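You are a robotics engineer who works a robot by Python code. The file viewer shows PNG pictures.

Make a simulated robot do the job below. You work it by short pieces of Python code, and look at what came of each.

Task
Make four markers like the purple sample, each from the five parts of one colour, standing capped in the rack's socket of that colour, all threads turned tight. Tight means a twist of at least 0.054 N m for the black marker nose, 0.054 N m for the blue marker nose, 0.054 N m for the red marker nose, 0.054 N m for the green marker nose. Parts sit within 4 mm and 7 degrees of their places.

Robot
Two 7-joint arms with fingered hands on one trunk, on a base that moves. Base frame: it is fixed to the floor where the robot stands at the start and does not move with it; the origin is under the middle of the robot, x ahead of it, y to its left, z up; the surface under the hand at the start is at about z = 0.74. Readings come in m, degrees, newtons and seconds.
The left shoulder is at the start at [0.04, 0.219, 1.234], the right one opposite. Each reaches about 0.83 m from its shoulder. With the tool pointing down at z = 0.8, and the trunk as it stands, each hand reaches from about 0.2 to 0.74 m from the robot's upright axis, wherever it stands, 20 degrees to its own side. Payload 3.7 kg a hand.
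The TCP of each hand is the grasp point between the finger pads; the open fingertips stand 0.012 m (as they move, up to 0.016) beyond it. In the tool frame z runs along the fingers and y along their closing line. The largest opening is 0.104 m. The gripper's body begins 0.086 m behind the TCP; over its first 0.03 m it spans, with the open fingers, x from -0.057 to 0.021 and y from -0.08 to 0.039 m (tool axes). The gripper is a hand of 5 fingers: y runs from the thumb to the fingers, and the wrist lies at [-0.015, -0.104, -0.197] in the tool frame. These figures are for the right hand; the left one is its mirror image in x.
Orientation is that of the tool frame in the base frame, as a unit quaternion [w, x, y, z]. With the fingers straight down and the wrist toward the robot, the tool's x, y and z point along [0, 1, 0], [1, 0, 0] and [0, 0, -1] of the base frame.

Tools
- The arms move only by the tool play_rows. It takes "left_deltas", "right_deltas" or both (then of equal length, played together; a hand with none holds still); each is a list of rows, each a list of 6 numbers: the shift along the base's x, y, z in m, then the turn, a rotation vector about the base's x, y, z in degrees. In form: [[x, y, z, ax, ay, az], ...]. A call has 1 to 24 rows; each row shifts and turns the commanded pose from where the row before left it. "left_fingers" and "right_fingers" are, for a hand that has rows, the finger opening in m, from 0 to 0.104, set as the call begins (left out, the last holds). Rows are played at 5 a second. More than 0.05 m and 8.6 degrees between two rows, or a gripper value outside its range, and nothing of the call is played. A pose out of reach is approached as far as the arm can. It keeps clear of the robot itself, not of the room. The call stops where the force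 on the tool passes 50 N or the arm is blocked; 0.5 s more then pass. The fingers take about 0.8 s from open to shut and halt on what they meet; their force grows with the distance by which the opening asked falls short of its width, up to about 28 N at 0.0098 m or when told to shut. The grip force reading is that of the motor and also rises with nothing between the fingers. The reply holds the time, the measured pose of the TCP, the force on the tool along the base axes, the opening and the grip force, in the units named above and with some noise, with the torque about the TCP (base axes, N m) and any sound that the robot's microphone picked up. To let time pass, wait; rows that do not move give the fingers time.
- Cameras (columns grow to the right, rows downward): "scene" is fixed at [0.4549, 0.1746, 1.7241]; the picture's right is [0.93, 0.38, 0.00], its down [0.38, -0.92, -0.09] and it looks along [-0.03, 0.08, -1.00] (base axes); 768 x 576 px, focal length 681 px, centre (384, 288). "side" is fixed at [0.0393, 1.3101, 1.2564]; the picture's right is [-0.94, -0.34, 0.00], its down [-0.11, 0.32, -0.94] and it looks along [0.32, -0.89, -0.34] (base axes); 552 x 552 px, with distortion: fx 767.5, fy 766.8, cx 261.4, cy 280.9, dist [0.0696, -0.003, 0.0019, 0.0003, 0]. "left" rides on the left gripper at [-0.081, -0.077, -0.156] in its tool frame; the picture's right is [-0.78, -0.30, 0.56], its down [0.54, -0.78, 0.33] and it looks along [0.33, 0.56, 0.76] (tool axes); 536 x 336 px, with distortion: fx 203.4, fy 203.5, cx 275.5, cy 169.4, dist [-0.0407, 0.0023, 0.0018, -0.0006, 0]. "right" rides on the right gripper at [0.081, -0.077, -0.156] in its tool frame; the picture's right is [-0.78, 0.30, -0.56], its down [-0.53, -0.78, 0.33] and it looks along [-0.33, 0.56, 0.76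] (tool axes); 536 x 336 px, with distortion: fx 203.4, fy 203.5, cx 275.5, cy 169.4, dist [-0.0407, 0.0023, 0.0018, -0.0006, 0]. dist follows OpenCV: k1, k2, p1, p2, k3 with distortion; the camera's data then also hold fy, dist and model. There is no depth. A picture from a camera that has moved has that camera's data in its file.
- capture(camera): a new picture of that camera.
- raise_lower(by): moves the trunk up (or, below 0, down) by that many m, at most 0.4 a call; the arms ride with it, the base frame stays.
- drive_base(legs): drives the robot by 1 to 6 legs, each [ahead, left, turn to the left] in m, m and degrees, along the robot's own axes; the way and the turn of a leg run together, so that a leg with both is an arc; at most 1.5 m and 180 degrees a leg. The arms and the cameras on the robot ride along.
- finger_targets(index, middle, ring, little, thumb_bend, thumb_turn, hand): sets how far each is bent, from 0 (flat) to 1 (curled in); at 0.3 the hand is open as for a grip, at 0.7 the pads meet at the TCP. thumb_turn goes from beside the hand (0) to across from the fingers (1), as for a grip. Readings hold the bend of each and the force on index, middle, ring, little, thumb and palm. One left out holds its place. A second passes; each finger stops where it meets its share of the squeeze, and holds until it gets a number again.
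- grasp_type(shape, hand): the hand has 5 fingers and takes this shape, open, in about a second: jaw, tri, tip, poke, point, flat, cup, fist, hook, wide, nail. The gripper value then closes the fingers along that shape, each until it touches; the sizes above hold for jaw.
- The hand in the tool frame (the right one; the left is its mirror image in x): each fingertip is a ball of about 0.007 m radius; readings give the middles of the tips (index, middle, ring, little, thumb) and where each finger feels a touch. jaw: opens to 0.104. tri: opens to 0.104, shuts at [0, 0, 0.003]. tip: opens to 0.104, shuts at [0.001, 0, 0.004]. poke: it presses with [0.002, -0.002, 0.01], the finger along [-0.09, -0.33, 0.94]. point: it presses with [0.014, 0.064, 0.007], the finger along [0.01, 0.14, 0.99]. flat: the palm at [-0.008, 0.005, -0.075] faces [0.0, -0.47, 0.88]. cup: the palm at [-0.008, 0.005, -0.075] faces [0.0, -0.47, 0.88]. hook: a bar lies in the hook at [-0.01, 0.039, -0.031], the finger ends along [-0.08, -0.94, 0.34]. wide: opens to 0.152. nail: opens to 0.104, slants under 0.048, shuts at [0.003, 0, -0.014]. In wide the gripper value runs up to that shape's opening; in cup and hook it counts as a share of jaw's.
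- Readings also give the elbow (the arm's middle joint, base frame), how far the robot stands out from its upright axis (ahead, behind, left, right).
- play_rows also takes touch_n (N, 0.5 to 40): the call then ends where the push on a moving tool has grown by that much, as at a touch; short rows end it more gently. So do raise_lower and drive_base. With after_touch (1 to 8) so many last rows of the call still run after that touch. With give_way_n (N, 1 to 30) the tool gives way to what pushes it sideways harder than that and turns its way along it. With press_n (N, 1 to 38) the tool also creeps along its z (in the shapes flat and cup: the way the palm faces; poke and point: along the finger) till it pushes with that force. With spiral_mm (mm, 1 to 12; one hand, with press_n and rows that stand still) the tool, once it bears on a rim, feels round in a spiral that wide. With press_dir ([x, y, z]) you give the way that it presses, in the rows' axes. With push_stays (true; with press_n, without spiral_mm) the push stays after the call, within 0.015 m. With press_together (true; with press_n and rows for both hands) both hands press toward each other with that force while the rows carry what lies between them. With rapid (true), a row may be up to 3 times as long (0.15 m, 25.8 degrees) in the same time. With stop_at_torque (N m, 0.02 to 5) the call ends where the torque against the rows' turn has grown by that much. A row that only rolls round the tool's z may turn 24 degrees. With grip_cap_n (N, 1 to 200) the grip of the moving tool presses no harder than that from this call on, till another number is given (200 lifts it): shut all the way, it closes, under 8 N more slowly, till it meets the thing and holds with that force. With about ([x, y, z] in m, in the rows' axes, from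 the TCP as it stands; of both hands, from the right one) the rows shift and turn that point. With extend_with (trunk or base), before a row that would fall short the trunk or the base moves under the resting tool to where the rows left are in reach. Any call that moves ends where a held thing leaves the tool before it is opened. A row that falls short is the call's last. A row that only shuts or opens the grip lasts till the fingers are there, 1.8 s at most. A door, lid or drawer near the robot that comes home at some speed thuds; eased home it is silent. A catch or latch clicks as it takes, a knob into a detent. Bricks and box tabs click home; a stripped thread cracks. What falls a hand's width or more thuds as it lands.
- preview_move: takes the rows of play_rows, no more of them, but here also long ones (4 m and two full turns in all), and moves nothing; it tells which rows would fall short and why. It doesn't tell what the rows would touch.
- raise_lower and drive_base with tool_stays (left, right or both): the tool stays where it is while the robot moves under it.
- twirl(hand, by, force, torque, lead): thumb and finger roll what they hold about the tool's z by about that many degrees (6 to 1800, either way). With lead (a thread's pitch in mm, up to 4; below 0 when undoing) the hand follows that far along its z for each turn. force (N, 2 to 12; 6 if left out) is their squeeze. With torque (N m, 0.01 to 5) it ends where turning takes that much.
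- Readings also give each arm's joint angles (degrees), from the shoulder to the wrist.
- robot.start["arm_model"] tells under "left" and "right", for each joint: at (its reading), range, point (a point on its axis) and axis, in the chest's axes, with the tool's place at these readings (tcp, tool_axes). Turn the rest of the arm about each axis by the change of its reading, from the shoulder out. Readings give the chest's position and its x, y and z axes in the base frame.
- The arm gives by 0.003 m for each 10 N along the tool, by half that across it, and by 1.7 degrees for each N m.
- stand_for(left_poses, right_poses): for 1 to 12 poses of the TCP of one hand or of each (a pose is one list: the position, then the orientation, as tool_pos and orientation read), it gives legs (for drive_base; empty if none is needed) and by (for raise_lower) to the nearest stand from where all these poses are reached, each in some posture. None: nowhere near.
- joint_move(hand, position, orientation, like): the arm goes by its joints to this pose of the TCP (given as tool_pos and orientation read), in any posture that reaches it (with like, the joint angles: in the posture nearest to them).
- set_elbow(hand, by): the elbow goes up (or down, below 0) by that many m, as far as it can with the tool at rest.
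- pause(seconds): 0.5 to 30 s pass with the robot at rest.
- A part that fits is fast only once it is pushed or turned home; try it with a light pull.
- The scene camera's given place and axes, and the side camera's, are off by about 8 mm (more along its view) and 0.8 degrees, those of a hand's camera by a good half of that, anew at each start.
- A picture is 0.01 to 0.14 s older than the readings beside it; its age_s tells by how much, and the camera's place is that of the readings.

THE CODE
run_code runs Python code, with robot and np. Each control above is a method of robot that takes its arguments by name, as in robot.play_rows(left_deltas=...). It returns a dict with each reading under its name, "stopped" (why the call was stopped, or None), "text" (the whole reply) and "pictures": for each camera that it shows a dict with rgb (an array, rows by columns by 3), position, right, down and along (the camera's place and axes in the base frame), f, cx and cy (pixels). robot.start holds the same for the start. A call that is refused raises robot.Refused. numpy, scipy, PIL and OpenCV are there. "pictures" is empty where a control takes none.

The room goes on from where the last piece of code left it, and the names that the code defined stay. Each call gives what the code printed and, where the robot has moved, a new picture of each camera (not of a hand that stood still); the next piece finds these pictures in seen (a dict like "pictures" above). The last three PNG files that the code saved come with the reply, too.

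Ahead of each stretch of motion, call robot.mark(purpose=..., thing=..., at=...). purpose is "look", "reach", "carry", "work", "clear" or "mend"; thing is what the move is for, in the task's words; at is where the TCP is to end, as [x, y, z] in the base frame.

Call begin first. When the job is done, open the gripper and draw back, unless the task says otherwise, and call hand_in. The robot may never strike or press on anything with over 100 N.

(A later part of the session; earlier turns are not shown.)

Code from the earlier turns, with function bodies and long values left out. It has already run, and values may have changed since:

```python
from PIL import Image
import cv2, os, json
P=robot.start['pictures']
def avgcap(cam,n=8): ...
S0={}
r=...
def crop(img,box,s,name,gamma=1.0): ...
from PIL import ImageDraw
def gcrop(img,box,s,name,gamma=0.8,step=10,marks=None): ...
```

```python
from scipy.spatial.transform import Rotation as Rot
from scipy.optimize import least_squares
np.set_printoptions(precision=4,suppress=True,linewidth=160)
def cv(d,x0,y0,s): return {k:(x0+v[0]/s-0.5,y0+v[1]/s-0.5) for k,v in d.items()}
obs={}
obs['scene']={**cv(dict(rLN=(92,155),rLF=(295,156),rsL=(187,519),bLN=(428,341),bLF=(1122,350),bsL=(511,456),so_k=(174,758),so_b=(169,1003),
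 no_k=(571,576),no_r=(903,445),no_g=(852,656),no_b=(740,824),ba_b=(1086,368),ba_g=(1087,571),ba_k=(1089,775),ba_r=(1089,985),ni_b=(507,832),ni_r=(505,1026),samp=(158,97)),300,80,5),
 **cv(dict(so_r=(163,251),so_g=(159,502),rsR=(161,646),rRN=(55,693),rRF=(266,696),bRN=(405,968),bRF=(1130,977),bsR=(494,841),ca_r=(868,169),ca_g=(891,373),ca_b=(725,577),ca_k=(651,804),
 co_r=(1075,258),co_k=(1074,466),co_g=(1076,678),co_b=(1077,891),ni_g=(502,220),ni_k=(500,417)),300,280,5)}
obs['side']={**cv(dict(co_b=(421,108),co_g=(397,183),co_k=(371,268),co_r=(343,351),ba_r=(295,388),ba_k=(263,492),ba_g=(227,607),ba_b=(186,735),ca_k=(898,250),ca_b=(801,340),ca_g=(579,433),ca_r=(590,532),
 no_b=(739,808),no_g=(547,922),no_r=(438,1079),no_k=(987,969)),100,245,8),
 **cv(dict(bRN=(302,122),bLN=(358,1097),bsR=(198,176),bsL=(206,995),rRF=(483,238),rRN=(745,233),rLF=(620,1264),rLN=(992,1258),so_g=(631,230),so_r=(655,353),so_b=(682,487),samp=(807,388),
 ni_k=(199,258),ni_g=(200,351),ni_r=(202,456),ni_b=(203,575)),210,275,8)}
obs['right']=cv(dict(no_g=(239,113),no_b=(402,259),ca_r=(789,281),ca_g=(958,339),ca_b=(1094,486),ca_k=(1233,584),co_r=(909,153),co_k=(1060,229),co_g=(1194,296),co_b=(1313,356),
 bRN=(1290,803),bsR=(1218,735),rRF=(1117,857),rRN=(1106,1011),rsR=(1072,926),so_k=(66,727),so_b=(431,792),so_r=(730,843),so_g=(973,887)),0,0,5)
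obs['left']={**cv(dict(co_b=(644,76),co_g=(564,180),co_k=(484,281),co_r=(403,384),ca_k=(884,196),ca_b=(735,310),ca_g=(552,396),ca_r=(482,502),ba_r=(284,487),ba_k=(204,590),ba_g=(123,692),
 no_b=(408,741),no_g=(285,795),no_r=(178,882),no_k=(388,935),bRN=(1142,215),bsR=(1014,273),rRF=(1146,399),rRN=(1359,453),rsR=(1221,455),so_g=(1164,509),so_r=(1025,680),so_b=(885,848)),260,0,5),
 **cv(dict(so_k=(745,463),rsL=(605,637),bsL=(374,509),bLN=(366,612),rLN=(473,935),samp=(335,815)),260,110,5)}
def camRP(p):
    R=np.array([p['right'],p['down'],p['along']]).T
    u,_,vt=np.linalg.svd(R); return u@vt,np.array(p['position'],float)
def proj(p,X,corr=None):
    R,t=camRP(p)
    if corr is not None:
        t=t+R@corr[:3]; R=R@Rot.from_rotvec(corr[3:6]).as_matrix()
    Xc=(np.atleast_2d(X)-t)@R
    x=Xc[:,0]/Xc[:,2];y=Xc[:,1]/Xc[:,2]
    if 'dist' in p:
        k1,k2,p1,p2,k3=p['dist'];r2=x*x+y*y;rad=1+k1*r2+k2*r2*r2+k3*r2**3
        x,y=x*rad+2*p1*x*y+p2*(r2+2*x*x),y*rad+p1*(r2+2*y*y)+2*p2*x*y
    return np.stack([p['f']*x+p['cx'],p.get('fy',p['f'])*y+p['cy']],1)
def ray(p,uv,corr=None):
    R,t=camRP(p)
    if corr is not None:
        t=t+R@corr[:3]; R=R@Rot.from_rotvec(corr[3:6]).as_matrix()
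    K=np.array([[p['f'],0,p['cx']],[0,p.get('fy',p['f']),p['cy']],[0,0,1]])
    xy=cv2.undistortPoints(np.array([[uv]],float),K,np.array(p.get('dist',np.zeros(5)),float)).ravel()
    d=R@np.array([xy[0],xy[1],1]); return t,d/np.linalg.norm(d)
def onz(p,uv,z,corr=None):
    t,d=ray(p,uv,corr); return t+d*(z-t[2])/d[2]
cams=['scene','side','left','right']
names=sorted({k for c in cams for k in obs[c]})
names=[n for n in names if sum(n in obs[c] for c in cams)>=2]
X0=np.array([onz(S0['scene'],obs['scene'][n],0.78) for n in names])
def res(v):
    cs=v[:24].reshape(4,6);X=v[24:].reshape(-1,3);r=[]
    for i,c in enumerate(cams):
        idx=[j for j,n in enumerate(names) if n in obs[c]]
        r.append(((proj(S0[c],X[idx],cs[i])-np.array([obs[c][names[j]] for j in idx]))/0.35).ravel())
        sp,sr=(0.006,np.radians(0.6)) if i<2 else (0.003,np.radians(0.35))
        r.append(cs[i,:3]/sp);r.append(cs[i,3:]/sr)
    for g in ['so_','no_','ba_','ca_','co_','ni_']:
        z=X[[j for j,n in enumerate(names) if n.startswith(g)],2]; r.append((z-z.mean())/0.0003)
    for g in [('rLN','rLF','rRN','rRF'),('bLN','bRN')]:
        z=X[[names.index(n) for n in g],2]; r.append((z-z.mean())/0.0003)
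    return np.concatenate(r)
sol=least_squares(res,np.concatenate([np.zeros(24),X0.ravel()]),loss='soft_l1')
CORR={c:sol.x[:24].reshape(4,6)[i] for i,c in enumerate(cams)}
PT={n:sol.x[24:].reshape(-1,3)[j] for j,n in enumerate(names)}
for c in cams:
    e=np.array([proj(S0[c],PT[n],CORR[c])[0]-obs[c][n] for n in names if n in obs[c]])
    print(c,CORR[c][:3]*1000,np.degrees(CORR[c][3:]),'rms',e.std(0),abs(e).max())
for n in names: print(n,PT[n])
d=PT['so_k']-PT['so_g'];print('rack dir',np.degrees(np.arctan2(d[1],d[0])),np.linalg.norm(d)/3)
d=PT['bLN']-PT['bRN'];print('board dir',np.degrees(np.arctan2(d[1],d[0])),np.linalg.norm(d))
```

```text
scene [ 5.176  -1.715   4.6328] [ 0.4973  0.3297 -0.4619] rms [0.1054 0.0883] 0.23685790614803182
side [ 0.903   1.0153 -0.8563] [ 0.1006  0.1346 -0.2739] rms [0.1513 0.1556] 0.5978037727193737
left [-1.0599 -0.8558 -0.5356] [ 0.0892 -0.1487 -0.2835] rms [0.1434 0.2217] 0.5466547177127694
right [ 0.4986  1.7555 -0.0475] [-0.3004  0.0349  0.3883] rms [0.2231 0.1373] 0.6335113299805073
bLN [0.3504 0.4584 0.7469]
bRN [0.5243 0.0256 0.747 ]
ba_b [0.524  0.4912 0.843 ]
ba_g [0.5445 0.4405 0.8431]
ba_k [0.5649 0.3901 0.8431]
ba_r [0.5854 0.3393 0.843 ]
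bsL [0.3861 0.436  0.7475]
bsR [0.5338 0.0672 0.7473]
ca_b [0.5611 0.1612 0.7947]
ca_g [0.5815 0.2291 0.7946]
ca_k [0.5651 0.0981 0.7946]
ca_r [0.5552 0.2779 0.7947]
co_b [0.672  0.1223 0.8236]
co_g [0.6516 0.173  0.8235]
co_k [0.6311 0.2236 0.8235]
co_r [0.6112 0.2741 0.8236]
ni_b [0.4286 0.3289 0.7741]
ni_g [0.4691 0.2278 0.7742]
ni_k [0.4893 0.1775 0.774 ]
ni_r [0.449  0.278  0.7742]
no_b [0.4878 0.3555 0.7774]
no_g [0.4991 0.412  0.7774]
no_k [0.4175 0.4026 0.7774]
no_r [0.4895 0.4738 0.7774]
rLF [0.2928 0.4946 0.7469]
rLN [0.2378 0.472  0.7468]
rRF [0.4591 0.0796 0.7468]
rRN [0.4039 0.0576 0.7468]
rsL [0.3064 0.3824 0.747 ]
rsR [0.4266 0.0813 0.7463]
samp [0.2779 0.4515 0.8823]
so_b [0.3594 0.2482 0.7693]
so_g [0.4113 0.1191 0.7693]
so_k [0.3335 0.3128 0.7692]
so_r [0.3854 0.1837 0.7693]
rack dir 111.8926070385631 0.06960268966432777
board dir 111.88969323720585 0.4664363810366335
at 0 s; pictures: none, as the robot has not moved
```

```python
TH=np.radians(21.89)
U=np.array([np.cos(TH),np.sin(TH),0]);V=np.array([-np.sin(TH),np.cos(TH),0]);Z=np.array([0,0,1.])
RT=np.array([U,V,Z]).T
def T(p): return np.asarray(p)@RT
def B(p): return np.asarray(p)@RT.T
for n in names: print(n,T(PT[n]))
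def tri(lst):
    A=np.zeros((3,3));b=np.zeros(3)
    for p,uv,c in lst:
        t,d=ray(p,uv,c);M=np.eye(3)-np.outer(d,d);A+=M;b+=M@t
    return np.linalg.solve(A,b)
def px(X,Y,x0,y0,s): return (x0+X/s-0.5,y0+Y/s-0.5)
sc=lambda uv:(S0['scene'],uv,CORR['scene']); sd=lambda uv:(S0['side'],uv,CORR['side'])
print('barrel holder top LN',T(tri([sc(px(973,360,300,80,5)),sd(px(297,1197,100,245,8))])))
print('barrel holder top RN',T(tri([sc(px(973,103,300,280,5)),sd(px(418,681,100,245,8))])))
print('core holder top LN',T(tri([sc(px(973,175,300,280,5)),sd(px(432,647,100,245,8))])))
print('core holder top RN',T(tri([sc(px(975,953,300,280,5)),sd(px(517,288,100,245,8))])))
print('nib holder top LN',T(tri([sc(px(444,749,300,80,5)),sd(px(303,697,210,275,8))])))
print('nib holder top LF',T(tri([sc(px(573,751,300,80,5)),sd(px(107,697,210,275,8))])))
for uv in [(537,545),(277,544),(535,10),(292,40),(525,475)]:
    print('table',uv,T(onz(S0['scene'],uv,0.741,CORR['scene'])))
# widths in side view
def width(n,w):
    R,t=camRP(S0['side']);return w/8*((PT[n]-t)@R[:,2])/767
for n,w in [('ba_b',116),('ba_b',92),('co_r',62),('co_b',50),('ca_r',106),('ca_b',99),('no_r',101),('no_b',95),('no_k',95),('ni_b',38),('ni_r',35),('samp',136),('so_g',137)]:
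    print(n,w,width(n,w))
def hz(n,X,Y,x0,y0):
    t,d=ray(S0['side'],px(X,Y,x0,y0,8),CORR['side']);p=PT[n]
    s=((p-t)[:2]@d[:2])/(d[:2]@d[:2]);return (t+s*d)[2]
print('sample cap bottom',hz('samp',800,663,210,275),'label top',hz('samp',798,715,210,275),'label bot',hz('samp',793,970,210,275),'white bottom',hz('samp',790,1015,210,275))
print('barrel shoulder',hz('ba_b',188,787,100,245),'label top',hz('ba_b',192,826,100,245),'label bot',hz('ba_b',203,1080,100,245),'white bottom',hz('ba_b',205,1118,100,245))
print('nose cyl top',hz('no_r',442,1150,100,245),hz('no_b',740,878,100,245),'nib cyl top',hz('ni_b',203,602,210,275),hz('ni_b',203,637,210,275))
```

```text
bLN [0.4961 0.2947 0.7469]
bRN [ 0.4961 -0.1718  0.747 ]
ba_b [0.6694 0.2604 0.843 ]
ba_g [0.6695 0.2057 0.8431]
ba_k [0.6696 0.1513 0.8431]
ba_r [0.6697 0.0965 0.843 ]
bsL [0.5208 0.2606 0.7475]
bsR [ 0.5203 -0.1367  0.7473]
ca_b [ 0.5807 -0.0596  0.7947]
ca_g [ 0.6249 -0.0042  0.7946]
ca_k [ 0.5609 -0.1197  0.7946]
ca_r [0.6188 0.0508 0.7947]
co_b [ 0.6691 -0.1371  0.8236]
co_g [ 0.6691 -0.0825  0.8235]
co_k [ 0.669  -0.0278  0.8235]
co_r [0.6694 0.0265 0.8236]
ni_b [0.5203 0.1454 0.7741]
ni_g [0.5202 0.0364 0.7742]
ni_k [ 0.5202 -0.0178  0.774 ]
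ni_r [0.5203 0.0906 0.7742]
no_b [0.5851 0.148  0.7774]
no_g [0.6167 0.1962 0.7774]
no_k [0.5375 0.2179 0.7774]
no_r [0.6309 0.2571 0.7774]
rLF [0.4561 0.3498 0.7469]
rLN [0.3966 0.3493 0.7468]
rRF [ 0.4557 -0.0973  0.7468]
rRN [ 0.3963 -0.0972  0.7468]
rsL [0.4269 0.2406 0.747 ]
rsR [ 0.4261 -0.0836  0.7463]
samp [0.4262 0.3153 0.8823]
so_b [0.4261 0.0963 0.7693]
so_g [ 0.426  -0.0429  0.7693]
so_k [0.426  0.1659 0.7692]
so_r [0.4261 0.0268 0.7693]
barrel holder top LN [0.6518 0.2844 0.7699]
barrel holder top RN [0.6518 0.0712 0.771 ]
core holder top LN [0.6515 0.0511 0.7699]
core holder top RN [ 0.6514 -0.1616  0.7711]
nib holder top LN [0.5023 0.1712 0.7607]
nib holder top LF [0.5388 0.1711 0.7612]
table (537, 545) [ 0.7157 -0.2682  0.741 ]
table (277, 544) [ 0.3534 -0.2711  0.741 ]
table (535, 10) [0.7189 0.5124 0.741 ]
table (292, 40) [0.3549 0.4593 0.741 ]
table (525, 475) [ 0.6996 -0.1728  0.741 ]
ba_b 116 0.01926609056963773
ba_b 92 0.015280002865574748
co_r 62 0.012586593261495431
co_b 50 0.011404402105802312
ca_r 106 0.021323584792284366
ca_b 99 0.0216132547596143
no_r 101 0.017213264803335123
no_b 95 0.01780542308454543
no_k 95 0.016813098752152537
ni_b 38 0.00715831963701352
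ni_r 35 0.006887373835542945
samp 136 0.02134187266819302
so_g 137 0.029873216987145127
sample cap bottom 0.8349044104429645 label top 0.825763030828054 label bot 0.7801945238582215 white bottom 0.7720031074758589
barrel shoulder 0.8335296972070894 label top 0.8264129161925875 label bot 0.7795067170732604 white bottom 0.7723693468485734
nose cyl top 0.7638306525024229 0.7629934900040486 nib cyl top 0.7683536885891545 0.7611103995084897
at 0 s; pictures: none, as the robot has not moved
```

```python
gcrop(S0['scene']['rgb'],(500,0,768,200),4,'a.png')
gcrop(S0['side']['rgb'],(0,0,400,350),3,'b.png',step=20)
gcrop(S0['left']['rgb'],(0,0,300,336),3,'c.png',step=20)
```

```text
at 0 s; pictures: a.png, b.png, c.png
```

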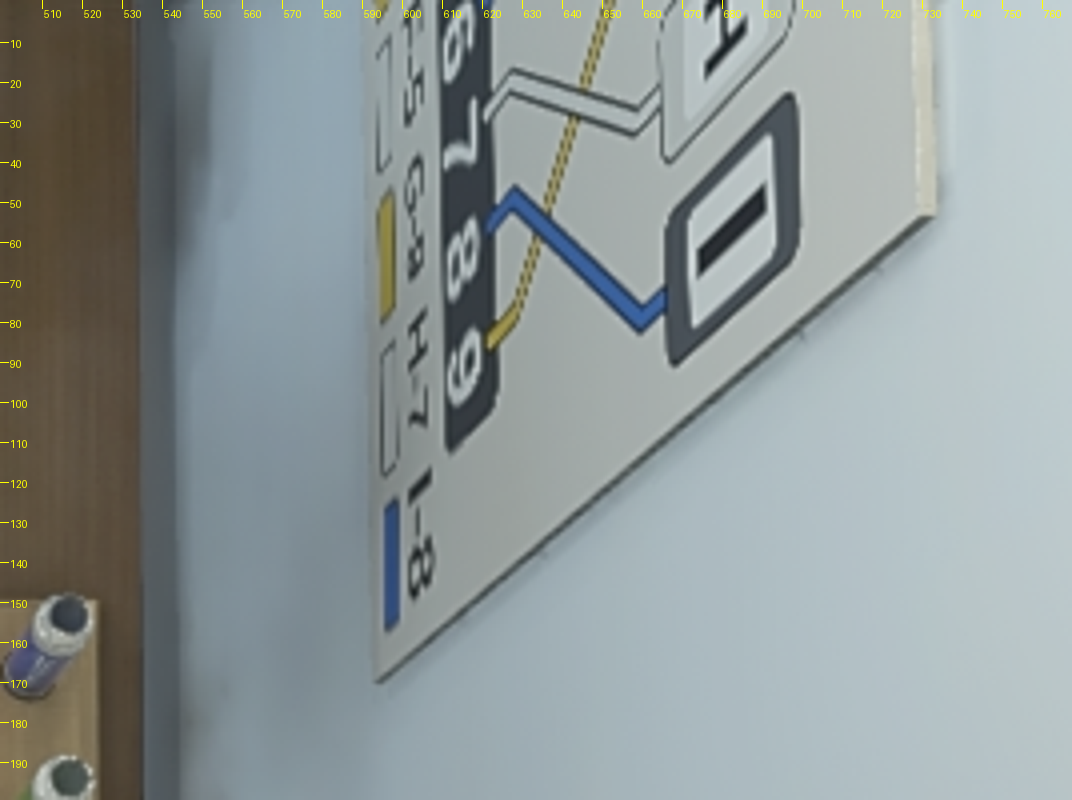

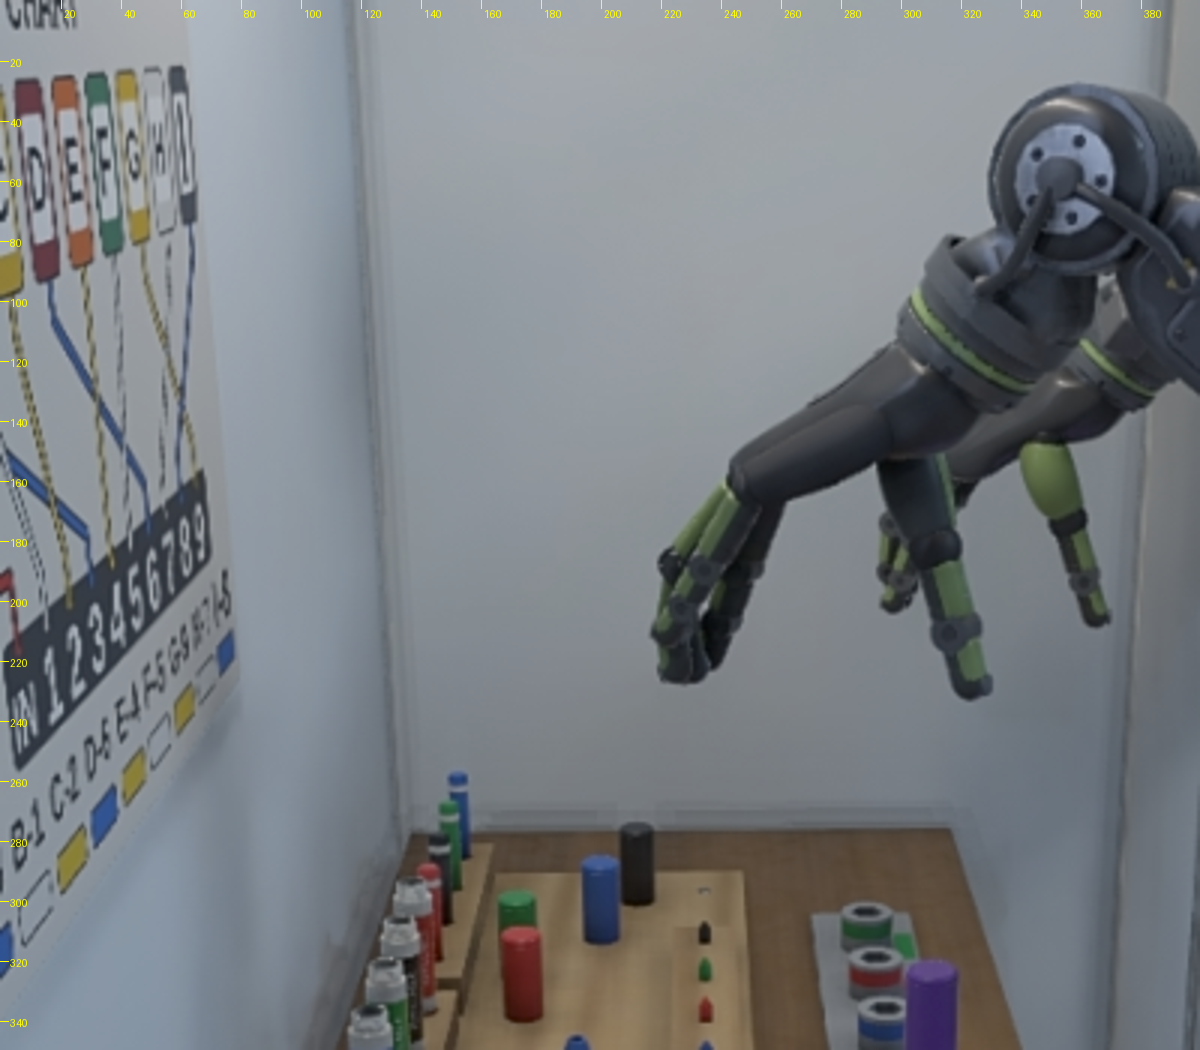

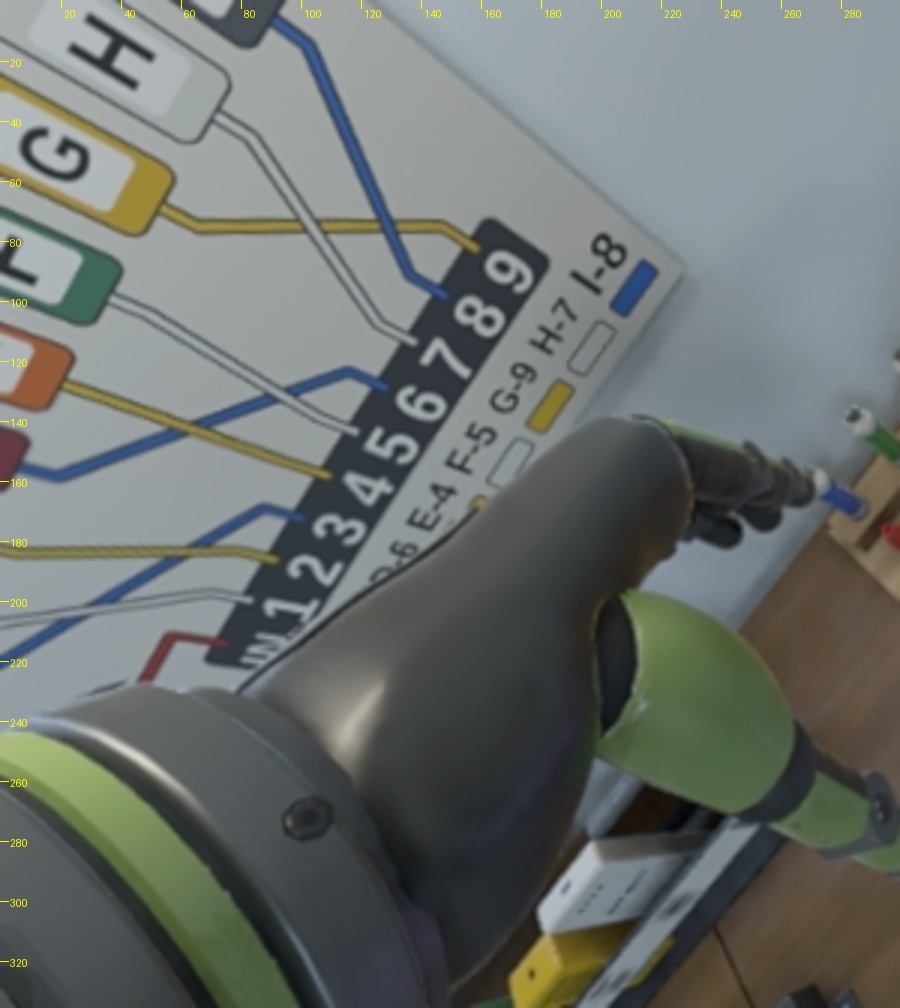

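```python
lf=lambda uv:(S0['left'],uv,CORR['left'])
print('poster corner',T(tri([sc(px(377,683,500,0,4)),lf(px(685,267,0,0,3))])))
print('blue patch',T(tri([sc(px(392,565,500,0,4)),lf(px(634,288,0,0,3)),sd(px(226,655,0,0,3))])))
print('yellow patch',T(tri([sc(px(387,258,500,0,4)),lf(px(549,406,0,0,3)),sd(px(184,712,0,0,3))])))
def ori(yaw):
    # yaw: direction of tool y, degrees, relative to table U
    a=TH+np.radians(yaw)
    y=np.array([np.cos(a),np.sin(a),0]);z=np.array([0,0,-1.]);x=np.cross(y,z)
    return Rot.from_matrix(np.array([x,y,z]).T)
def q2R(q): return Rot.from_quat([q[1],q[2],q[3],q[0]])
def R2q(R): q=R.as_quat(); return [q[3],q[0],q[1],q[2]]
st=robot.start
def prev(hand,pT,yaw):
    p0=np.array(st[hand+'_tool_pos']);R0=q2R(st[hand+'_orientation'])
    d=B(pT)-p0;rv=np.degrees((ori(yaw)*R0.inv()).as_rotvec())
    r=robot.preview_move(**{hand+'_deltas':[list(d)+list(rv)]})
    return r['text']
for n in ['ba_b','ba_r','co_r','co_b','ni_k','ca_k','so_k','so_g']:
    p=T(PT[n]);
    for h in ['left','right']:
        print(n,h,prev(h,p+[0,0,-0.01],0)[:300])
```

```text
poster corner [0.7275 0.2005 0.9799]
blue patch [0.7265 0.229  0.9975]
yellow patch [0.7265 0.316  0.9977]
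ba_b left every row is in reach
left fingertips at the last pose, as now bent (base frame): [[0.579, 0.506, 0.83], [0.574, 0.522, 0.829], [0.568, 0.538, 0.833], [0.56, 0.551, 0.852], [0.468, 0.468, 0.832]]
ba_b right right hand would fall short: row 1 (row 1: the arm would meet the robot's body; short by 0.325 m and 15.0 degrees; no clear posture reaches the last pose from here; it does with the base 0.0 m ahead and 0.3 to the left; with extend_with the robot looks for a place from which the rows are in reach)
r
ba_r left every row is in reach
left fingertips at the last pose, as now bent (base frame): [[0.641, 0.354, 0.83], [0.635, 0.37, 0.829], [0.63, 0.386, 0.833], [0.621, 0.399, 0.852], [0.53, 0.316, 0.832]]
ba_r right right hand would fall short: row 1 (row 1: the arm would meet the robot's body; short by 0.162 m and 9.0 degrees; no clear posture reaches the last pose from here; it does with the base 0.141 m ahead and 0.141 to the left; with extend_with the robot looks for a place from which the rows are in reach
co_r left every row is in reach
left fingertips at the last pose, as now bent (base frame): [[0.666, 0.289, 0.811], [0.661, 0.305, 0.81], [0.656, 0.321, 0.814], [0.647, 0.334, 0.833], [0.555, 0.251, 0.812]]
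co_r right right hand would fall short: row 1 (row 1: the arm would meet the robot's body; short by 0.11 m and 6.0 degrees; no clear posture reaches the last pose from here; it does with the base 0.071 m ahead and 0.071 to the left and the trunk moved by -0.15; with extend_with the robot looks for a place from
co_b left every row is in reach
left fingertips at the last pose, as now bent (base frame): [[0.727, 0.137, 0.811], [0.722, 0.153, 0.81], [0.716, 0.169, 0.814], [0.708, 0.182, 0.833], [0.616, 0.099, 0.812]]
co_b right right hand would fall short: row 1 (row 1: the arm is stretched; short by 0.044 m and 3.0 degrees; the last pose is in reach with the trunk moved by -0.2 m; with extend_with the robot looks for a place from which the rows are in reach)
right fingertips at the last pose, as now bent (base frame): [[0
ni_k left every row is in reach
left fingertips at the last pose, as now bent (base frame): [[0.544, 0.192, 0.761], [0.539, 0.208, 0.76], [0.534, 0.224, 0.764], [0.525, 0.237, 0.783], [0.434, 0.154, 0.763]]
ni_k right every row is in reach
right fingertips at the last pose, as now bent (base frame): [[0.54, 0.204, 0.762], [0.548, 0.189, 0.761], [0.554, 0.173, 0.765], [0.558, 0.158, 0.784], [0.434, 0.155, 0.763]]
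ca_k left left hand would fall short: row 1 (row 1: the arm would meet the other arm; short by 0.01 m and 0.0 degrees; another posture of the arm reaches the last pose; with extend_with the robot looks for a place from which the rows are in reach)
left fingertips at the last pose, as now bent (base frame): [[
ca_k right every row is in reach
right fingertips at the last pose, as now bent (base frame): [[0.616, 0.125, 0.783], [0.623, 0.109, 0.782], [0.63, 0.093, 0.786], [0.633, 0.079, 0.805], [0.51, 0.075, 0.784]]
so_k left every row is in reach
left fingertips at the last pose, as now bent (base frame): [[0.389, 0.327, 0.757], [0.383, 0.344, 0.756], [0.378, 0.36, 0.76], [0.37, 0.373, 0.779], [0.278, 0.29, 0.758]]
so_k right right hand would fall short: row 1 (row 1: the arm would meet the robot's body; short by 0.12 m and 8.0 degrees; no clear posture reaches the last pose from here; it does with the base 0.0 m ahead and 0.1 to the left; with extend_with the robot looks for a place from which the rows are in reach)
rig
so_g left left hand would fall short: row 1 (row 1: the arm would meet the other arm; short by 0.014 m and 1.0 degrees; the last pose is in reach with the trunk moved by -0.2 m; with extend_with the robot looks for a place from which the rows are in reach)
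left fingertips at the last pose, as now bent (base f
so_g right every row is in reach
right fingertips at the last pose, as now bent (base frame): [[0.462, 0.146, 0.758], [0.47, 0.13, 0.756], [0.476, 0.114, 0.76], [0.48, 0.1, 0.779], [0.356, 0.096, 0.758]]
at 0 s; pictures: scene, side
```

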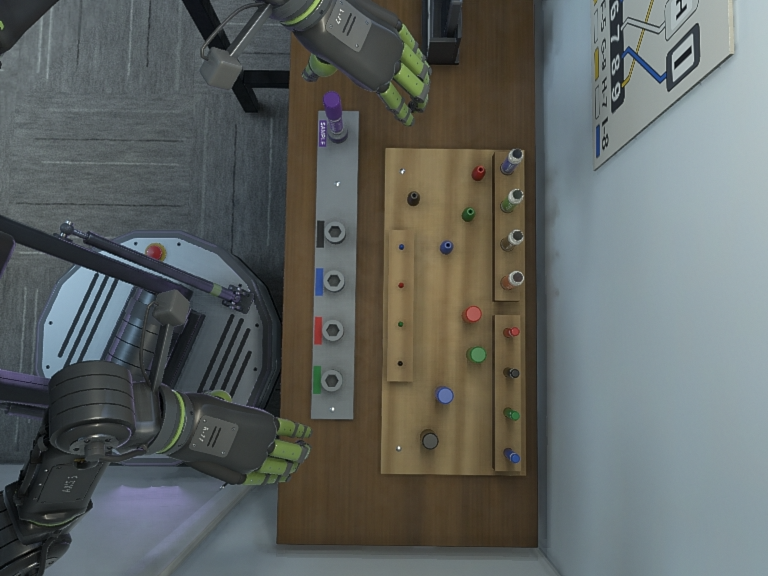

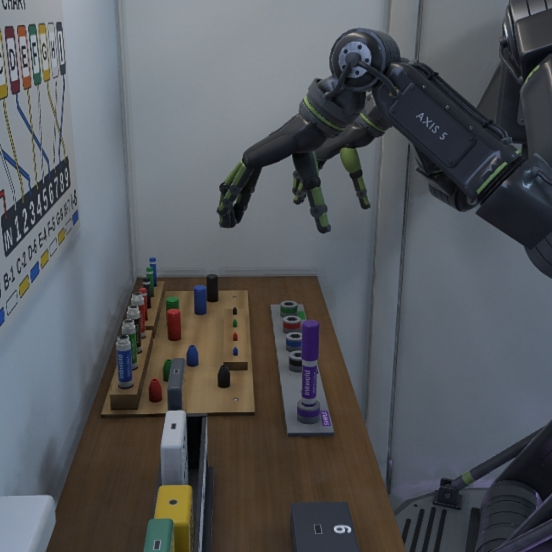

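```python
AM=robot.start['arm_model']
CH=np.array(st['chest position']);CA=np.array(st['chest axes'])
def fk(hand,q):
    m=AM[hand];R=np.eye(3);t=np.zeros(3);pts=[]
    for i in range(7):
        p=np.array(m['point'][i]);a=np.array(m['axis'][i]);a=a/np.linalg.norm(a)
        pts.append(R@p+t)
        Ri=Rot.from_rotvec(a*np.radians(q[i]-m['at'][i])).as_matrix()
        t=t+R@(p-Ri@p);R=R@Ri
    tcp=R@np.array(m['tcp'])+t;Rt=R@np.array(m['tool_axes']).T
    return tcp+CH,Rt,np.array(pts)+CH
print(fk('right',AM['right']['at'])[0],st['right_tool_pos'])
for uv in [(60,465),(200,465),(270,465)]:
    print('floor/wall',T(onz(S0['scene'],uv,0.0,CORR['scene'])))
def ik(hand,p,R,q0,elb=None,w=0.02):
    lo=np.array(AM[hand]['range'])[:,0]+3;hi=np.array(AM[hand]['range'])[:,1]-3
    q0=np.clip(q0,lo+0.1,hi-0.1)
    def f(q):
        a,b,pts=fk(hand,q)
        r=[(a-p)*1000,np.degrees(Rot.from_matrix(b@R.as_matrix().T).as_rotvec())*3,(q-q0)*0.003]
        if elb is not None: r.append((pts[3]-elb)*1000*w*0.1)
        return np.concatenate(r)
    s=least_squares(f,q0,bounds=(lo,hi));return s.x,np.abs(s.fun[:6]).max()
for pT in [(0.22,-0.15,0.80),(0.22,-0.16,0.76),(0.24,-0.16,0.78),(0.20,-0.16,0.74)]:
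    print(pT,prev('right',np.array(pT),-21.9)[:260])
    q,e=ik('right',B(pT),ori(-21.9),np.array(AM['right']['at']))
    print(q,e,'elbow',fk('right',q)[2][3],T(fk('right',q)[2][3]))
gcrop(S0['scene']['rgb'],(0,280,330,576),3,'a.png',step=20)
gcrop(S0['side']['rgb'],(280,0,552,552),2,'b.png',step=20)
ps=np.array([robot.capture(camera='left')['pictures']['left']['position'] for i in range(6)]);print(ps.std(0))
```

```text
[0.3571 0.0526 0.9447] [0.3566, 0.0536, 0.9438]
floor/wall [-0.292  -0.2898  0.    ]
floor/wall [ 0.0527 -0.2854  0.    ]
floor/wall [ 0.2255 -0.2832  0.    ]
(0.22, -0.15, 0.8) every row is in reach
right fingertips at the last pose, as now bent (base frame): [[0.317, -0.052, 0.798], [0.318, -0.069, 0.797], [0.318, -0.086, 0.801], [0.316, -0.101, 0.82], [0.2, -0.058, 0.799]]
[ -3.172   24.2174 -60.7472 128.7824 -24.2107 -88.8291  61.2721] 0.00017049406940112513 elbow [ 0.0345 -0.3325  0.9364] [-0.0919 -0.3214  0.9364]
(0.22, -0.16, 0.76) every row is in reach
right fingertips at the last pose, as now bent (base frame): [[0.321, -0.061, 0.758], [0.322, -0.078, 0.757], [0.322, -0.095, 0.761], [0.32, -0.11, 0.78], [0.204, -0.067, 0.759]]
[ -4.4569  26.3633 -59.9477 122.2733 -24.3487 -80.5981  64.8055] 0.00019889358101369517 elbow [ 0.0284 -0.3436  0.9411] [-0.1017 -0.3294  0.9411]
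(0.24, -0.16, 0.78) every row is in reach
right fingertips at the last pose, as now bent (base frame): [[0.34, -0.054, 0.778], [0.341, -0.071, 0.777], [0.341, -0.088, 0.781], [0.339, -0.103, 0.8], [0.223, -0.06, 0.779]]
[ -2.1412  23.6521 -57.8696 123.5616 -21.8106 -83.9957  60.7677] 0.00017663105049781628 elbow [ 0.0407 -0.33    0.9354] [-0.0853 -0.3214  0.9354]
(0.2, -0.16, 0.74) every row is in reach
right fingertips at the last pose, as now bent (base frame): [[0.303, -0.069, 0.738], [0.304, -0.086, 0.737], [0.304, -0.103, 0.741], [0.301, -0.118, 0.76], [0.186, -0.075, 0.739]]
[ -6.4573  28.7543 -62.0667 120.4634 -27.0939 -77.3478  69.1083] 0.0002218369228243954 elbow [ 0.0182 -0.3554  0.947 ] [-0.1156 -0.3366  0.947 ]
[0. 0. 0.]
at 0 s; pictures: scene, side, a.png, b.png
```

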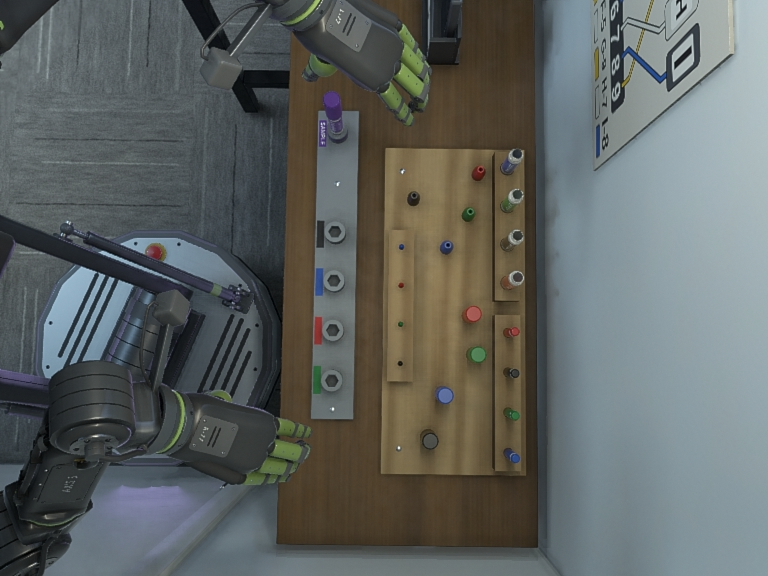

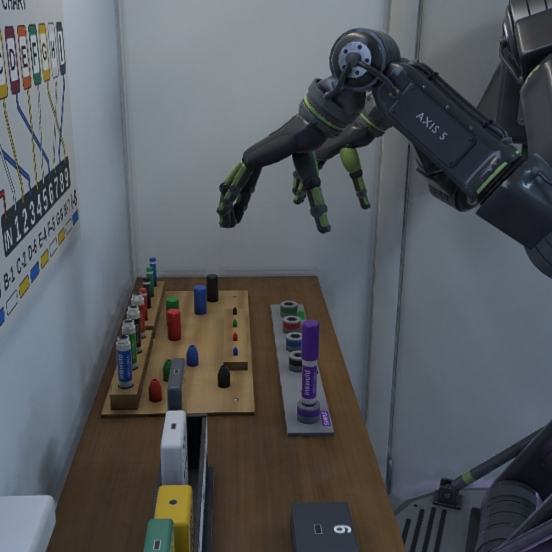

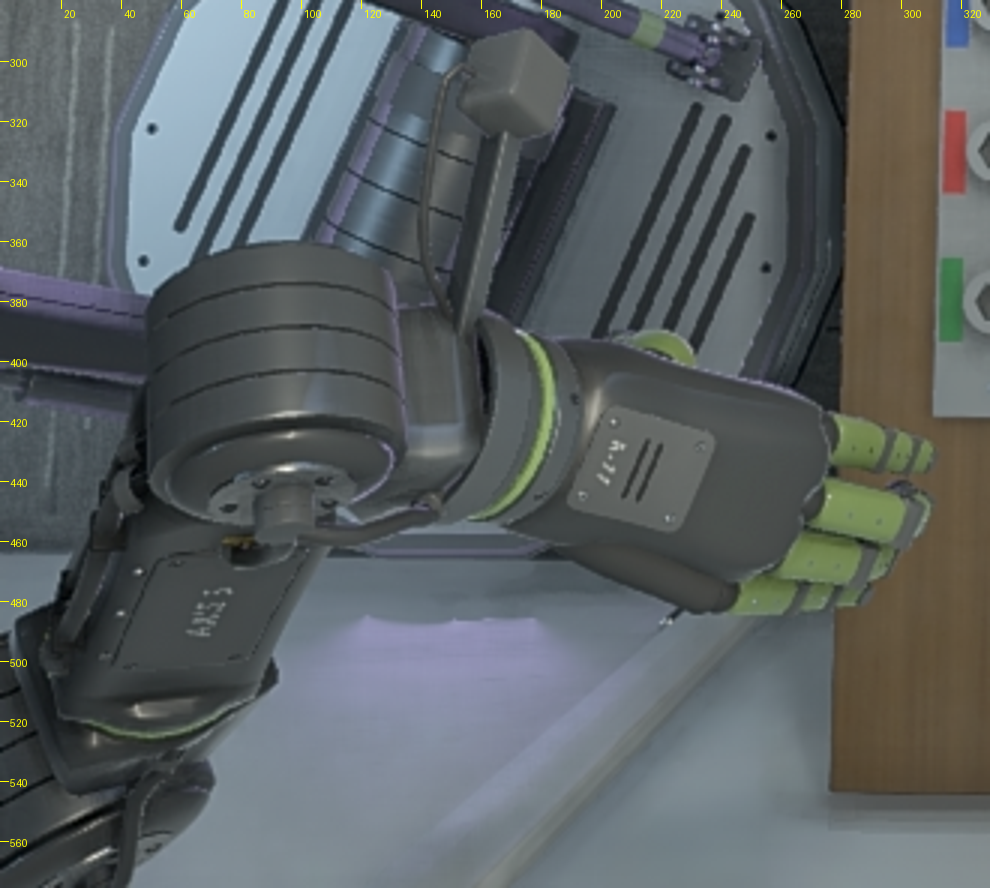

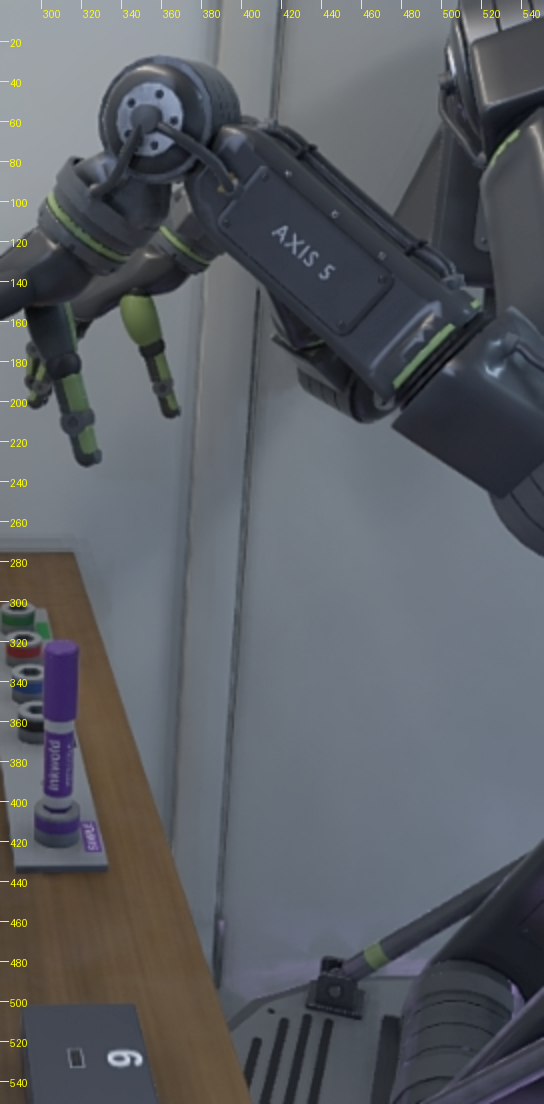

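```python
HP=np.array([[0.006,0.066,0.01],[-0.028,0.07,0.005],[-0.05,0.064,-0.019],[0,-0.067,0.01],[-0.058,0.04,-0.07],[0.024,0.04,-0.07],[0,-0.07,-0.06],[-0.05,-0.06,-0.12],[0.024,0.074,-0.03],[-0.04,0.074,-0.03]])
Rc_t=np.array([[-0.78,0.30,-0.56],[-0.53,-0.78,0.33],[-0.33,0.56,0.76]]).T
Rt0=q2R(st['right_orientation']).as_matrix();Rc0,tc0=camRP(S0['right'])
Rc_t=Rt0.T@Rc0;tc_t=Rt0.T@(tc0-np.array(st['right_tool_pos']))
G=B(np.array([[0.426,v,z] for v in (-0.06,0.05,0.185) for z in (0.765,0.83,0.90)]))
maskpoly=np.array([[270,140],[330,112],[400,150],[460,185],[900,190],[900,700],[230,700],[232,262],[290,195]],np.float32)
def parkinfo(q):
    a,R,pts=fk('right',q)
    hp=T(a+HP@R.T);cam=a+R@tc_t;Rc=R@Rc_t
    p=dict(S0['right']);p.update(position=cam,right=Rc[:,0],down=Rc[:,1],along=Rc[:,2])
    return a,R,T(pts),hp,T(cam),proj(p,G),p
def cost(q):
    a,R,pts,hp,cam,uv,p=parkinfo(q)
    h=lambda x:np.maximum(0,x)
    r=[h(-0.205-pts[3:,1])*1000,h(-0.235-hp[:,1])*1000,h(hp[:,0]-0.305)*1000,[h(cam[0]-0.22)*1000,h(pts[5,0]-0.19)*1000,h(hp[:,2].max()-0.92)*1000]]
    r.append(h(25-uv[:,0])*0.5);r.append(h(25-uv[:,1])*0.5);r.append(h(uv[:,0]-500)*.5);r.append(h(uv[:,1]-310)*.5)
    r.append([h(cv2.pointPolygonTest(maskpoly,(float(x),float(y)),True)+15)*0.5 for x,y in uv])
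    r.append((cam-np.array([0.22,0.02,0.90]))*np.array([60,30,60]))
    r.append([h(0.19-B(pts[5])[0])*500,h(0.19-B(cam)[0])*500,h(B(pts[3])[1]+0.2)*300])
    r.append((q-np.array(AM['right']['at']))*0.015)
    return np.concatenate([np.ravel(x) for x in r])
lo=np.array(AM['right']['range'])[:,0]+8;hi=np.array(AM['right']['range'])[:,1]-8
rng=np.random.default_rng(0);out=[]
for k in range(14):
    q0=np.clip(np.array([0,0,-40,90,0,-40,30.])+rng.normal(size=7)*[10,5,15,15,60,30,60],lo+1,hi-1)
    s=least_squares(cost,q0,bounds=(lo,hi),max_nfev=150);out.append((s.cost,s.x))
out.sort(key=lambda x:x[0])
for c,q in out[:5]:
    a,R,pts,hp,cam,uv,p=parkinfo(q);print(round(c,1),q.round(1),'tcp',T(a),'elb',pts[3],'wr',pts[5],'cam',cam,'uv',uv[[0,2,6,8]].round().tolist())
```

```text
18.3 [-28.1  -2.6 -12.2 107.4  41.  -55.5  46.4] tcp [ 0.248  -0.0572  0.7619] elb [-0.1586 -0.1518  0.9444] wr [ 0.1222 -0.2027  0.8761] cam [ 0.2202 -0.1722  0.912 ] uv [[197.0, 77.0], [26.0, 25.0], [139.0, 189.0], [28.0, 205.0]]
37.7 [-21.7   6.5 -28.3 103.5 -86.1  52.8 -49.3] tcp [0.2813 0.0043 0.8853] elb [-0.1466 -0.2051  0.9327] wr [ 0.1374 -0.1661  0.8693] cam [ 0.2173 -0.1525  0.7969] uv [[25.0, 132.0], [115.0, 275.0], [205.0, 104.0], [230.0, 173.0]]
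369.8 [-18.2   5.6 -28.5  93.4  96.5 -52.  -33.2] tcp [0.2293 0.0405 0.8321] elb [-0.1273 -0.2074  0.9267] wr [ 0.1474 -0.1677  0.8313] cam [ 0.1494 -0.108   0.9221] uv [[439.0, 117.0], [395.0, 8.0], [298.0, 157.0], [258.0, 104.0]]
487.6 [-17.    6.5 -39.7 100.3  64.4 -38.5 -19.2] tcp [0.2317 0.0789 0.8008] elb [-0.1243 -0.2103  0.9258] wr [ 0.1483 -0.1163  0.8714] cam [ 0.1439 -0.027   0.9334] uv [[460.0, 139.0], [490.0, 6.0], [291.0, 131.0], [270.0, 54.0]]
511.2 [ -7.6   0.9 -21.2  72.3 113.8 -82.9 -28.1] tcp [ 0.2224 -0.0026  0.8649] elb [-0.0643 -0.2068  0.9162] wr [ 0.1925 -0.2049  0.774 ] cam [ 0.1956 -0.1911  0.8818] uv [[476.0, 80.0], [363.0, 5.0], [353.0, 156.0], [299.0, 121.0]]
at 0 s; pictures: none, as the robot has not moved
```

```python
def cost2(q):
    a,R,pts,hp,cam,uv,p=parkinfo(q)
    h=lambda x:np.maximum(0,x)
    r=[h(-0.205-pts[3:,1])*1000,h(-0.235-hp[:,1])*1000,h(hp[:,0]-0.31)*1000,[h(cam[0]-0.22)*1000,h(pts[5,0]-0.19)*1000,h(hp[:,2].max()-0.92)*1000,h(cam[2]-0.93)*1000]]
    r.append(h(20-uv[:,0])*0.5);r.append(h(15-uv[:,1])*0.5);r.append(h(uv[:,0]-500)*.5);r.append(h(uv[:,1]-310)*.5)
    r.append([h(cv2.pointPolygonTest(maskpoly,(float(x),float(y)),True)+10)*0.5 for x,y in uv])
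    r.append((cam-np.array([0.22,0.02,0.90]))*np.array([60,120,60]))
    r.append([h(0.18-B(pts[5])[0])*500,h(0.18-B(cam)[0])*500,h(B(pts[3])[1]+0.21)*600])
    r.append((q-np.array(AM['right']['at']))*0.015)
    return np.concatenate([np.ravel(x) for x in r])
s=least_squares(cost2,out[0][1],bounds=(lo,hi),max_nfev=300);qp=s.x
a,R,pts,hp,cam,uv,p=parkinfo(qp);print(round(s.cost,1),qp.round(1),'tcp',T(a),'elb',pts[3],B(pts[3]),'wr',pts[5],B(pts[5]),'cam',cam,'uv',uv.round().tolist())
qa=np.array(AM['right']['at'])
for f in np.linspace(0,1,11):
    a_,R_,pts_,hp_,cam_,uv_,p_=parkinfo(qa+(qp-qa)*f)
    i=hp_[:,0].argmax()
    print(round(f,1),'elb',pts_[3],'wr',pts_[5],'hand umax',hp_[i],'zmin',hp_[:,2].min().round(3),'vmin',hp_[:,1].min().round(3))
rv=np.degrees((Rot.from_matrix(R)*q2R(st['right_orientation']).inv()).as_rotvec())
print(rv,robot.preview_move(right_deltas=[list(a-np.array(st['right_tool_pos']))+list(rv)])['text'])
```

```text
181.8 [-28.7   0.8 -25.2 110.7  20.7 -45.2  69.4] tcp [ 0.2612 -0.029   0.7714] elb [-0.1684 -0.1632  0.9461] [-0.0954 -0.2142  0.9461] wr [ 0.1208 -0.1489  0.8975] [ 0.1676 -0.0932  0.8975] cam [ 0.222  -0.1272  0.9305] uv [[211.0, 79.0], [156.0, 56.0], [51.0, 12.0], [173.0, 147.0], [120.0, 144.0], [30.0, 138.0], [141.0, 206.0], [93.0, 214.0], [20.0, 226.0]]
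0.0 elb [ 0.0927 -0.2135  0.9461] wr [ 0.2482 -0.0598  1.1419] hand umax [ 0.4285 -0.0898  0.9748] zmin 0.935 vmin -0.155
0.1 elb [ 0.0682 -0.2088  0.9358] wr [ 0.2504 -0.0705  1.1197] hand umax [ 0.4278 -0.0784  0.9471] zmin 0.906 vmin -0.147
0.2 elb [ 0.0428 -0.2039  0.9276] wr [ 0.2496 -0.081   1.0958] hand umax [ 0.4242 -0.0681  0.9206] zmin 0.876 vmin -0.139
0.3 elb [ 0.0167 -0.1988  0.9217] wr [ 0.2457 -0.0913  1.0706] hand umax [ 0.418  -0.0594  0.8956] zmin 0.847 vmin -0.132
0.4 elb [-0.0098 -0.1935  0.9181] wr [ 0.2384 -0.1012  1.0446] hand umax [ 0.4096 -0.0532  0.8722] zmin 0.82 vmin -0.124
0.5 elb [-0.0367 -0.1881  0.9168] wr [ 0.2276 -0.1106  1.0182] hand umax [ 0.3992 -0.05    0.8501] zmin 0.796 vmin -0.117
0.6 elb [-0.0636 -0.1828  0.9179] wr [ 0.2133 -0.1194  0.9918] hand umax [ 0.3867 -0.0503  0.8291] zmin 0.775 vmin -0.112
0.7 elb [-0.0905 -0.1776  0.9214] wr [ 0.1953 -0.1277  0.9661] hand umax [ 0.3721 -0.0545  0.8089] zmin 0.756 vmin -0.107
0.8 elb [-0.117  -0.1725  0.9273] wr [ 0.1738 -0.1354  0.9415] hand umax [ 0.355  -0.0628  0.7891] zmin 0.738 vmin -0.105
0.9 elb [-0.143  -0.1677  0.9355] wr [ 0.1489 -0.1424  0.9185] hand umax [ 0.335  -0.0754  0.7694] zmin 0.72 vmin -0.105
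1.0 elb [-0.1684 -0.1632  0.9461] wr [ 0.1208 -0.1489  0.8975] hand umax [ 0.3113 -0.0921  0.7499] zmin 0.703 vmin -0.11
[ 66.1734  26.4452 -38.3367] every row is in reach
right fingertips at the last pose, as now bent (base frame): [[0.299, 0.06, 0.738], [0.287, 0.056, 0.725], [0.276, 0.048, 0.715], [0.264, 0.027, 0.713], [0.21, 0.086, 0.81]]
at 0 s; pictures: scene, side
```

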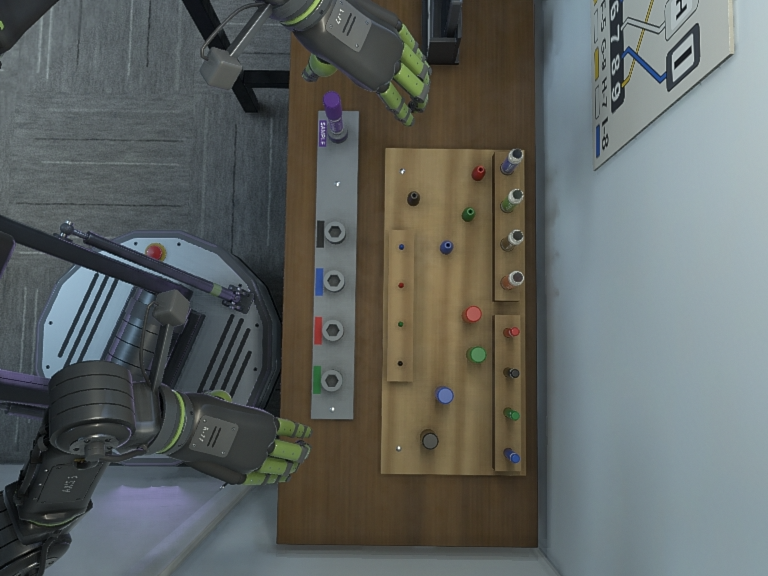

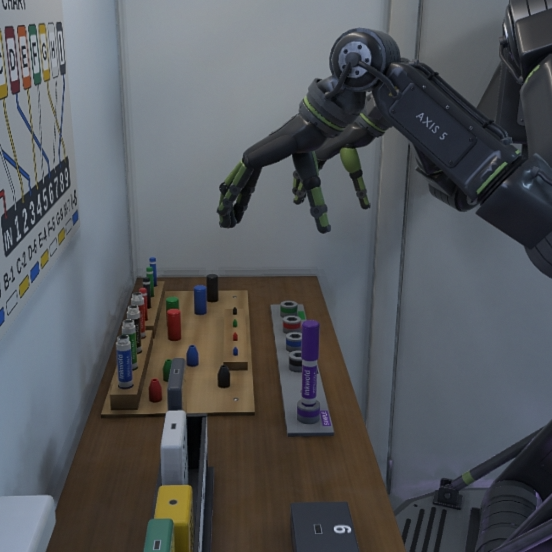

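```python
def cost3(q):
    r=[cost2(q)]
    for f in (0.5,0.6,0.7,0.8,0.9,1.0):
        a_,R_,_=fk('right',qa+(q-qa)*f);hp_=T(a_+HP@R_.T)
        r.append(np.maximum(0,np.minimum(hp_[:,0]-0.315,0.79-hp_[:,2]))*2000)
    return np.concatenate(r)
s=least_squares(cost3,qp,bounds=(lo,hi),max_nfev=300);qp2=s.x
a,R,pts,hp,cam,uv,p=parkinfo(qp2);print(round(s.cost,1),qp2.round(1),'tcp',T(a),'elb',pts[3],B(pts[3]),'wr',pts[5],B(pts[5]),'cam',cam,'uv',uv.round().tolist())
for f in np.linspace(0,1,11):
    a_,R_,pts_,hp_,cam_,uv_,p_=parkinfo(qa+(qp2-qa)*f)
    i=hp_[:,0].argmax()
    print(round(f,1),'elb',pts_[3],'wr',pts_[5],'hand umax',hp_[i],'zmin',hp_[hp_[:,2].argmin()],'vmin',hp_[:,1].min().round(3))
rv=np.degrees((Rot.from_matrix(R)*q2R(st['right_orientation']).inv()).as_rotvec())
print(rv,robot.preview_move(right_deltas=[list(a-np.array(st['right_tool_pos']))+list(rv)])['text'])
```

```text
206.0 [-28.5  -0.1 -24.8 108.7  51.6 -47.   61. ] tcp [0.2584 0.0209 0.8313] elb [-0.1658 -0.1593  0.9457] [-0.0944 -0.2097  0.9457] wr [ 0.122  -0.1468  0.8891] [ 0.1679 -0.0907  0.8891] cam [ 0.222  -0.1383  0.9306] uv [[260.0, 27.0], [204.0, 21.0], [115.0, 12.0], [239.0, 106.0], [197.0, 112.0], [137.0, 122.0], [225.0, 161.0], [193.0, 171.0], [151.0, 185.0]]
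0.0 elb [ 0.0927 -0.2135  0.9461] wr [ 0.2482 -0.0598  1.1419] hand umax [ 0.4285 -0.0898  0.9748] zmin [ 0.2888 -0.0593  0.9347] vmin -0.155
0.1 elb [ 0.0684 -0.2084  0.9359] wr [ 0.2512 -0.0702  1.1193] hand umax [ 0.4233 -0.0661  0.9413] zmin [ 0.4076 -0.0744  0.9004] vmin -0.138
0.2 elb [ 0.0433 -0.2031  0.9278] wr [ 0.2511 -0.0805  1.0949] hand umax [ 0.414  -0.0427  0.9122] zmin [ 0.3901 -0.0785  0.8665] vmin -0.12
0.3 elb [ 0.0175 -0.1976  0.9219] wr [ 0.2478 -0.0906  1.0691] hand umax [ 0.402  -0.021   0.8883] zmin [ 0.376  -0.0487  0.8382] vmin -0.102
0.4 elb [-0.0088 -0.192   0.9183] wr [ 0.241  -0.1003  1.0423] hand umax [ 0.3889 -0.0028  0.8693] zmin [ 0.36   -0.0206  0.8165] vmin -0.089
0.5 elb [-0.0353 -0.1862  0.9171] wr [ 0.2305 -0.1095  1.015 ] hand umax [0.3758 0.0107 0.8545] zmin [0.3437 0.004  0.8009] vmin -0.082
0.6 elb [-0.062  -0.1805  0.9181] wr [ 0.2162 -0.1182  0.9877] hand umax [0.3634 0.0181 0.8424] zmin [ 0.3156 -0.0073  0.7897] vmin -0.076
0.7 elb [-0.0886 -0.1749  0.9215] wr [ 0.1982 -0.1263  0.9609] hand umax [0.3517 0.0184 0.8312] zmin [0.2991 0.0071 0.7782] vmin -0.071
0.8 elb [-0.1149 -0.1695  0.9273] wr [ 0.1764 -0.1337  0.9352] hand umax [0.3401 0.0113 0.819 ] zmin [0.2838 0.015  0.7688] vmin -0.068
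0.9 elb [-0.1407 -0.1643  0.9354] wr [ 0.1509 -0.1405  0.9111] hand umax [ 0.3272 -0.0033  0.8042] zmin [0.2693 0.0157 0.7596] vmin -0.067
1.0 elb [-0.1658 -0.1593  0.9457] wr [ 0.122  -0.1468  0.8891] hand umax [ 0.3111 -0.0248  0.7856] zmin [ 0.2642 -0.0059  0.7463] vmin -0.07
[ 85.6779  44.765  -37.0639] every row is in reach
right fingertips at the last pose, as now bent (base frame): [[0.271, 0.123, 0.791], [0.258, 0.124, 0.78], [0.245, 0.121, 0.769], [0.233, 0.101, 0.76], [0.195, 0.111, 0.879]]
at 0 s; pictures: scene, side
```

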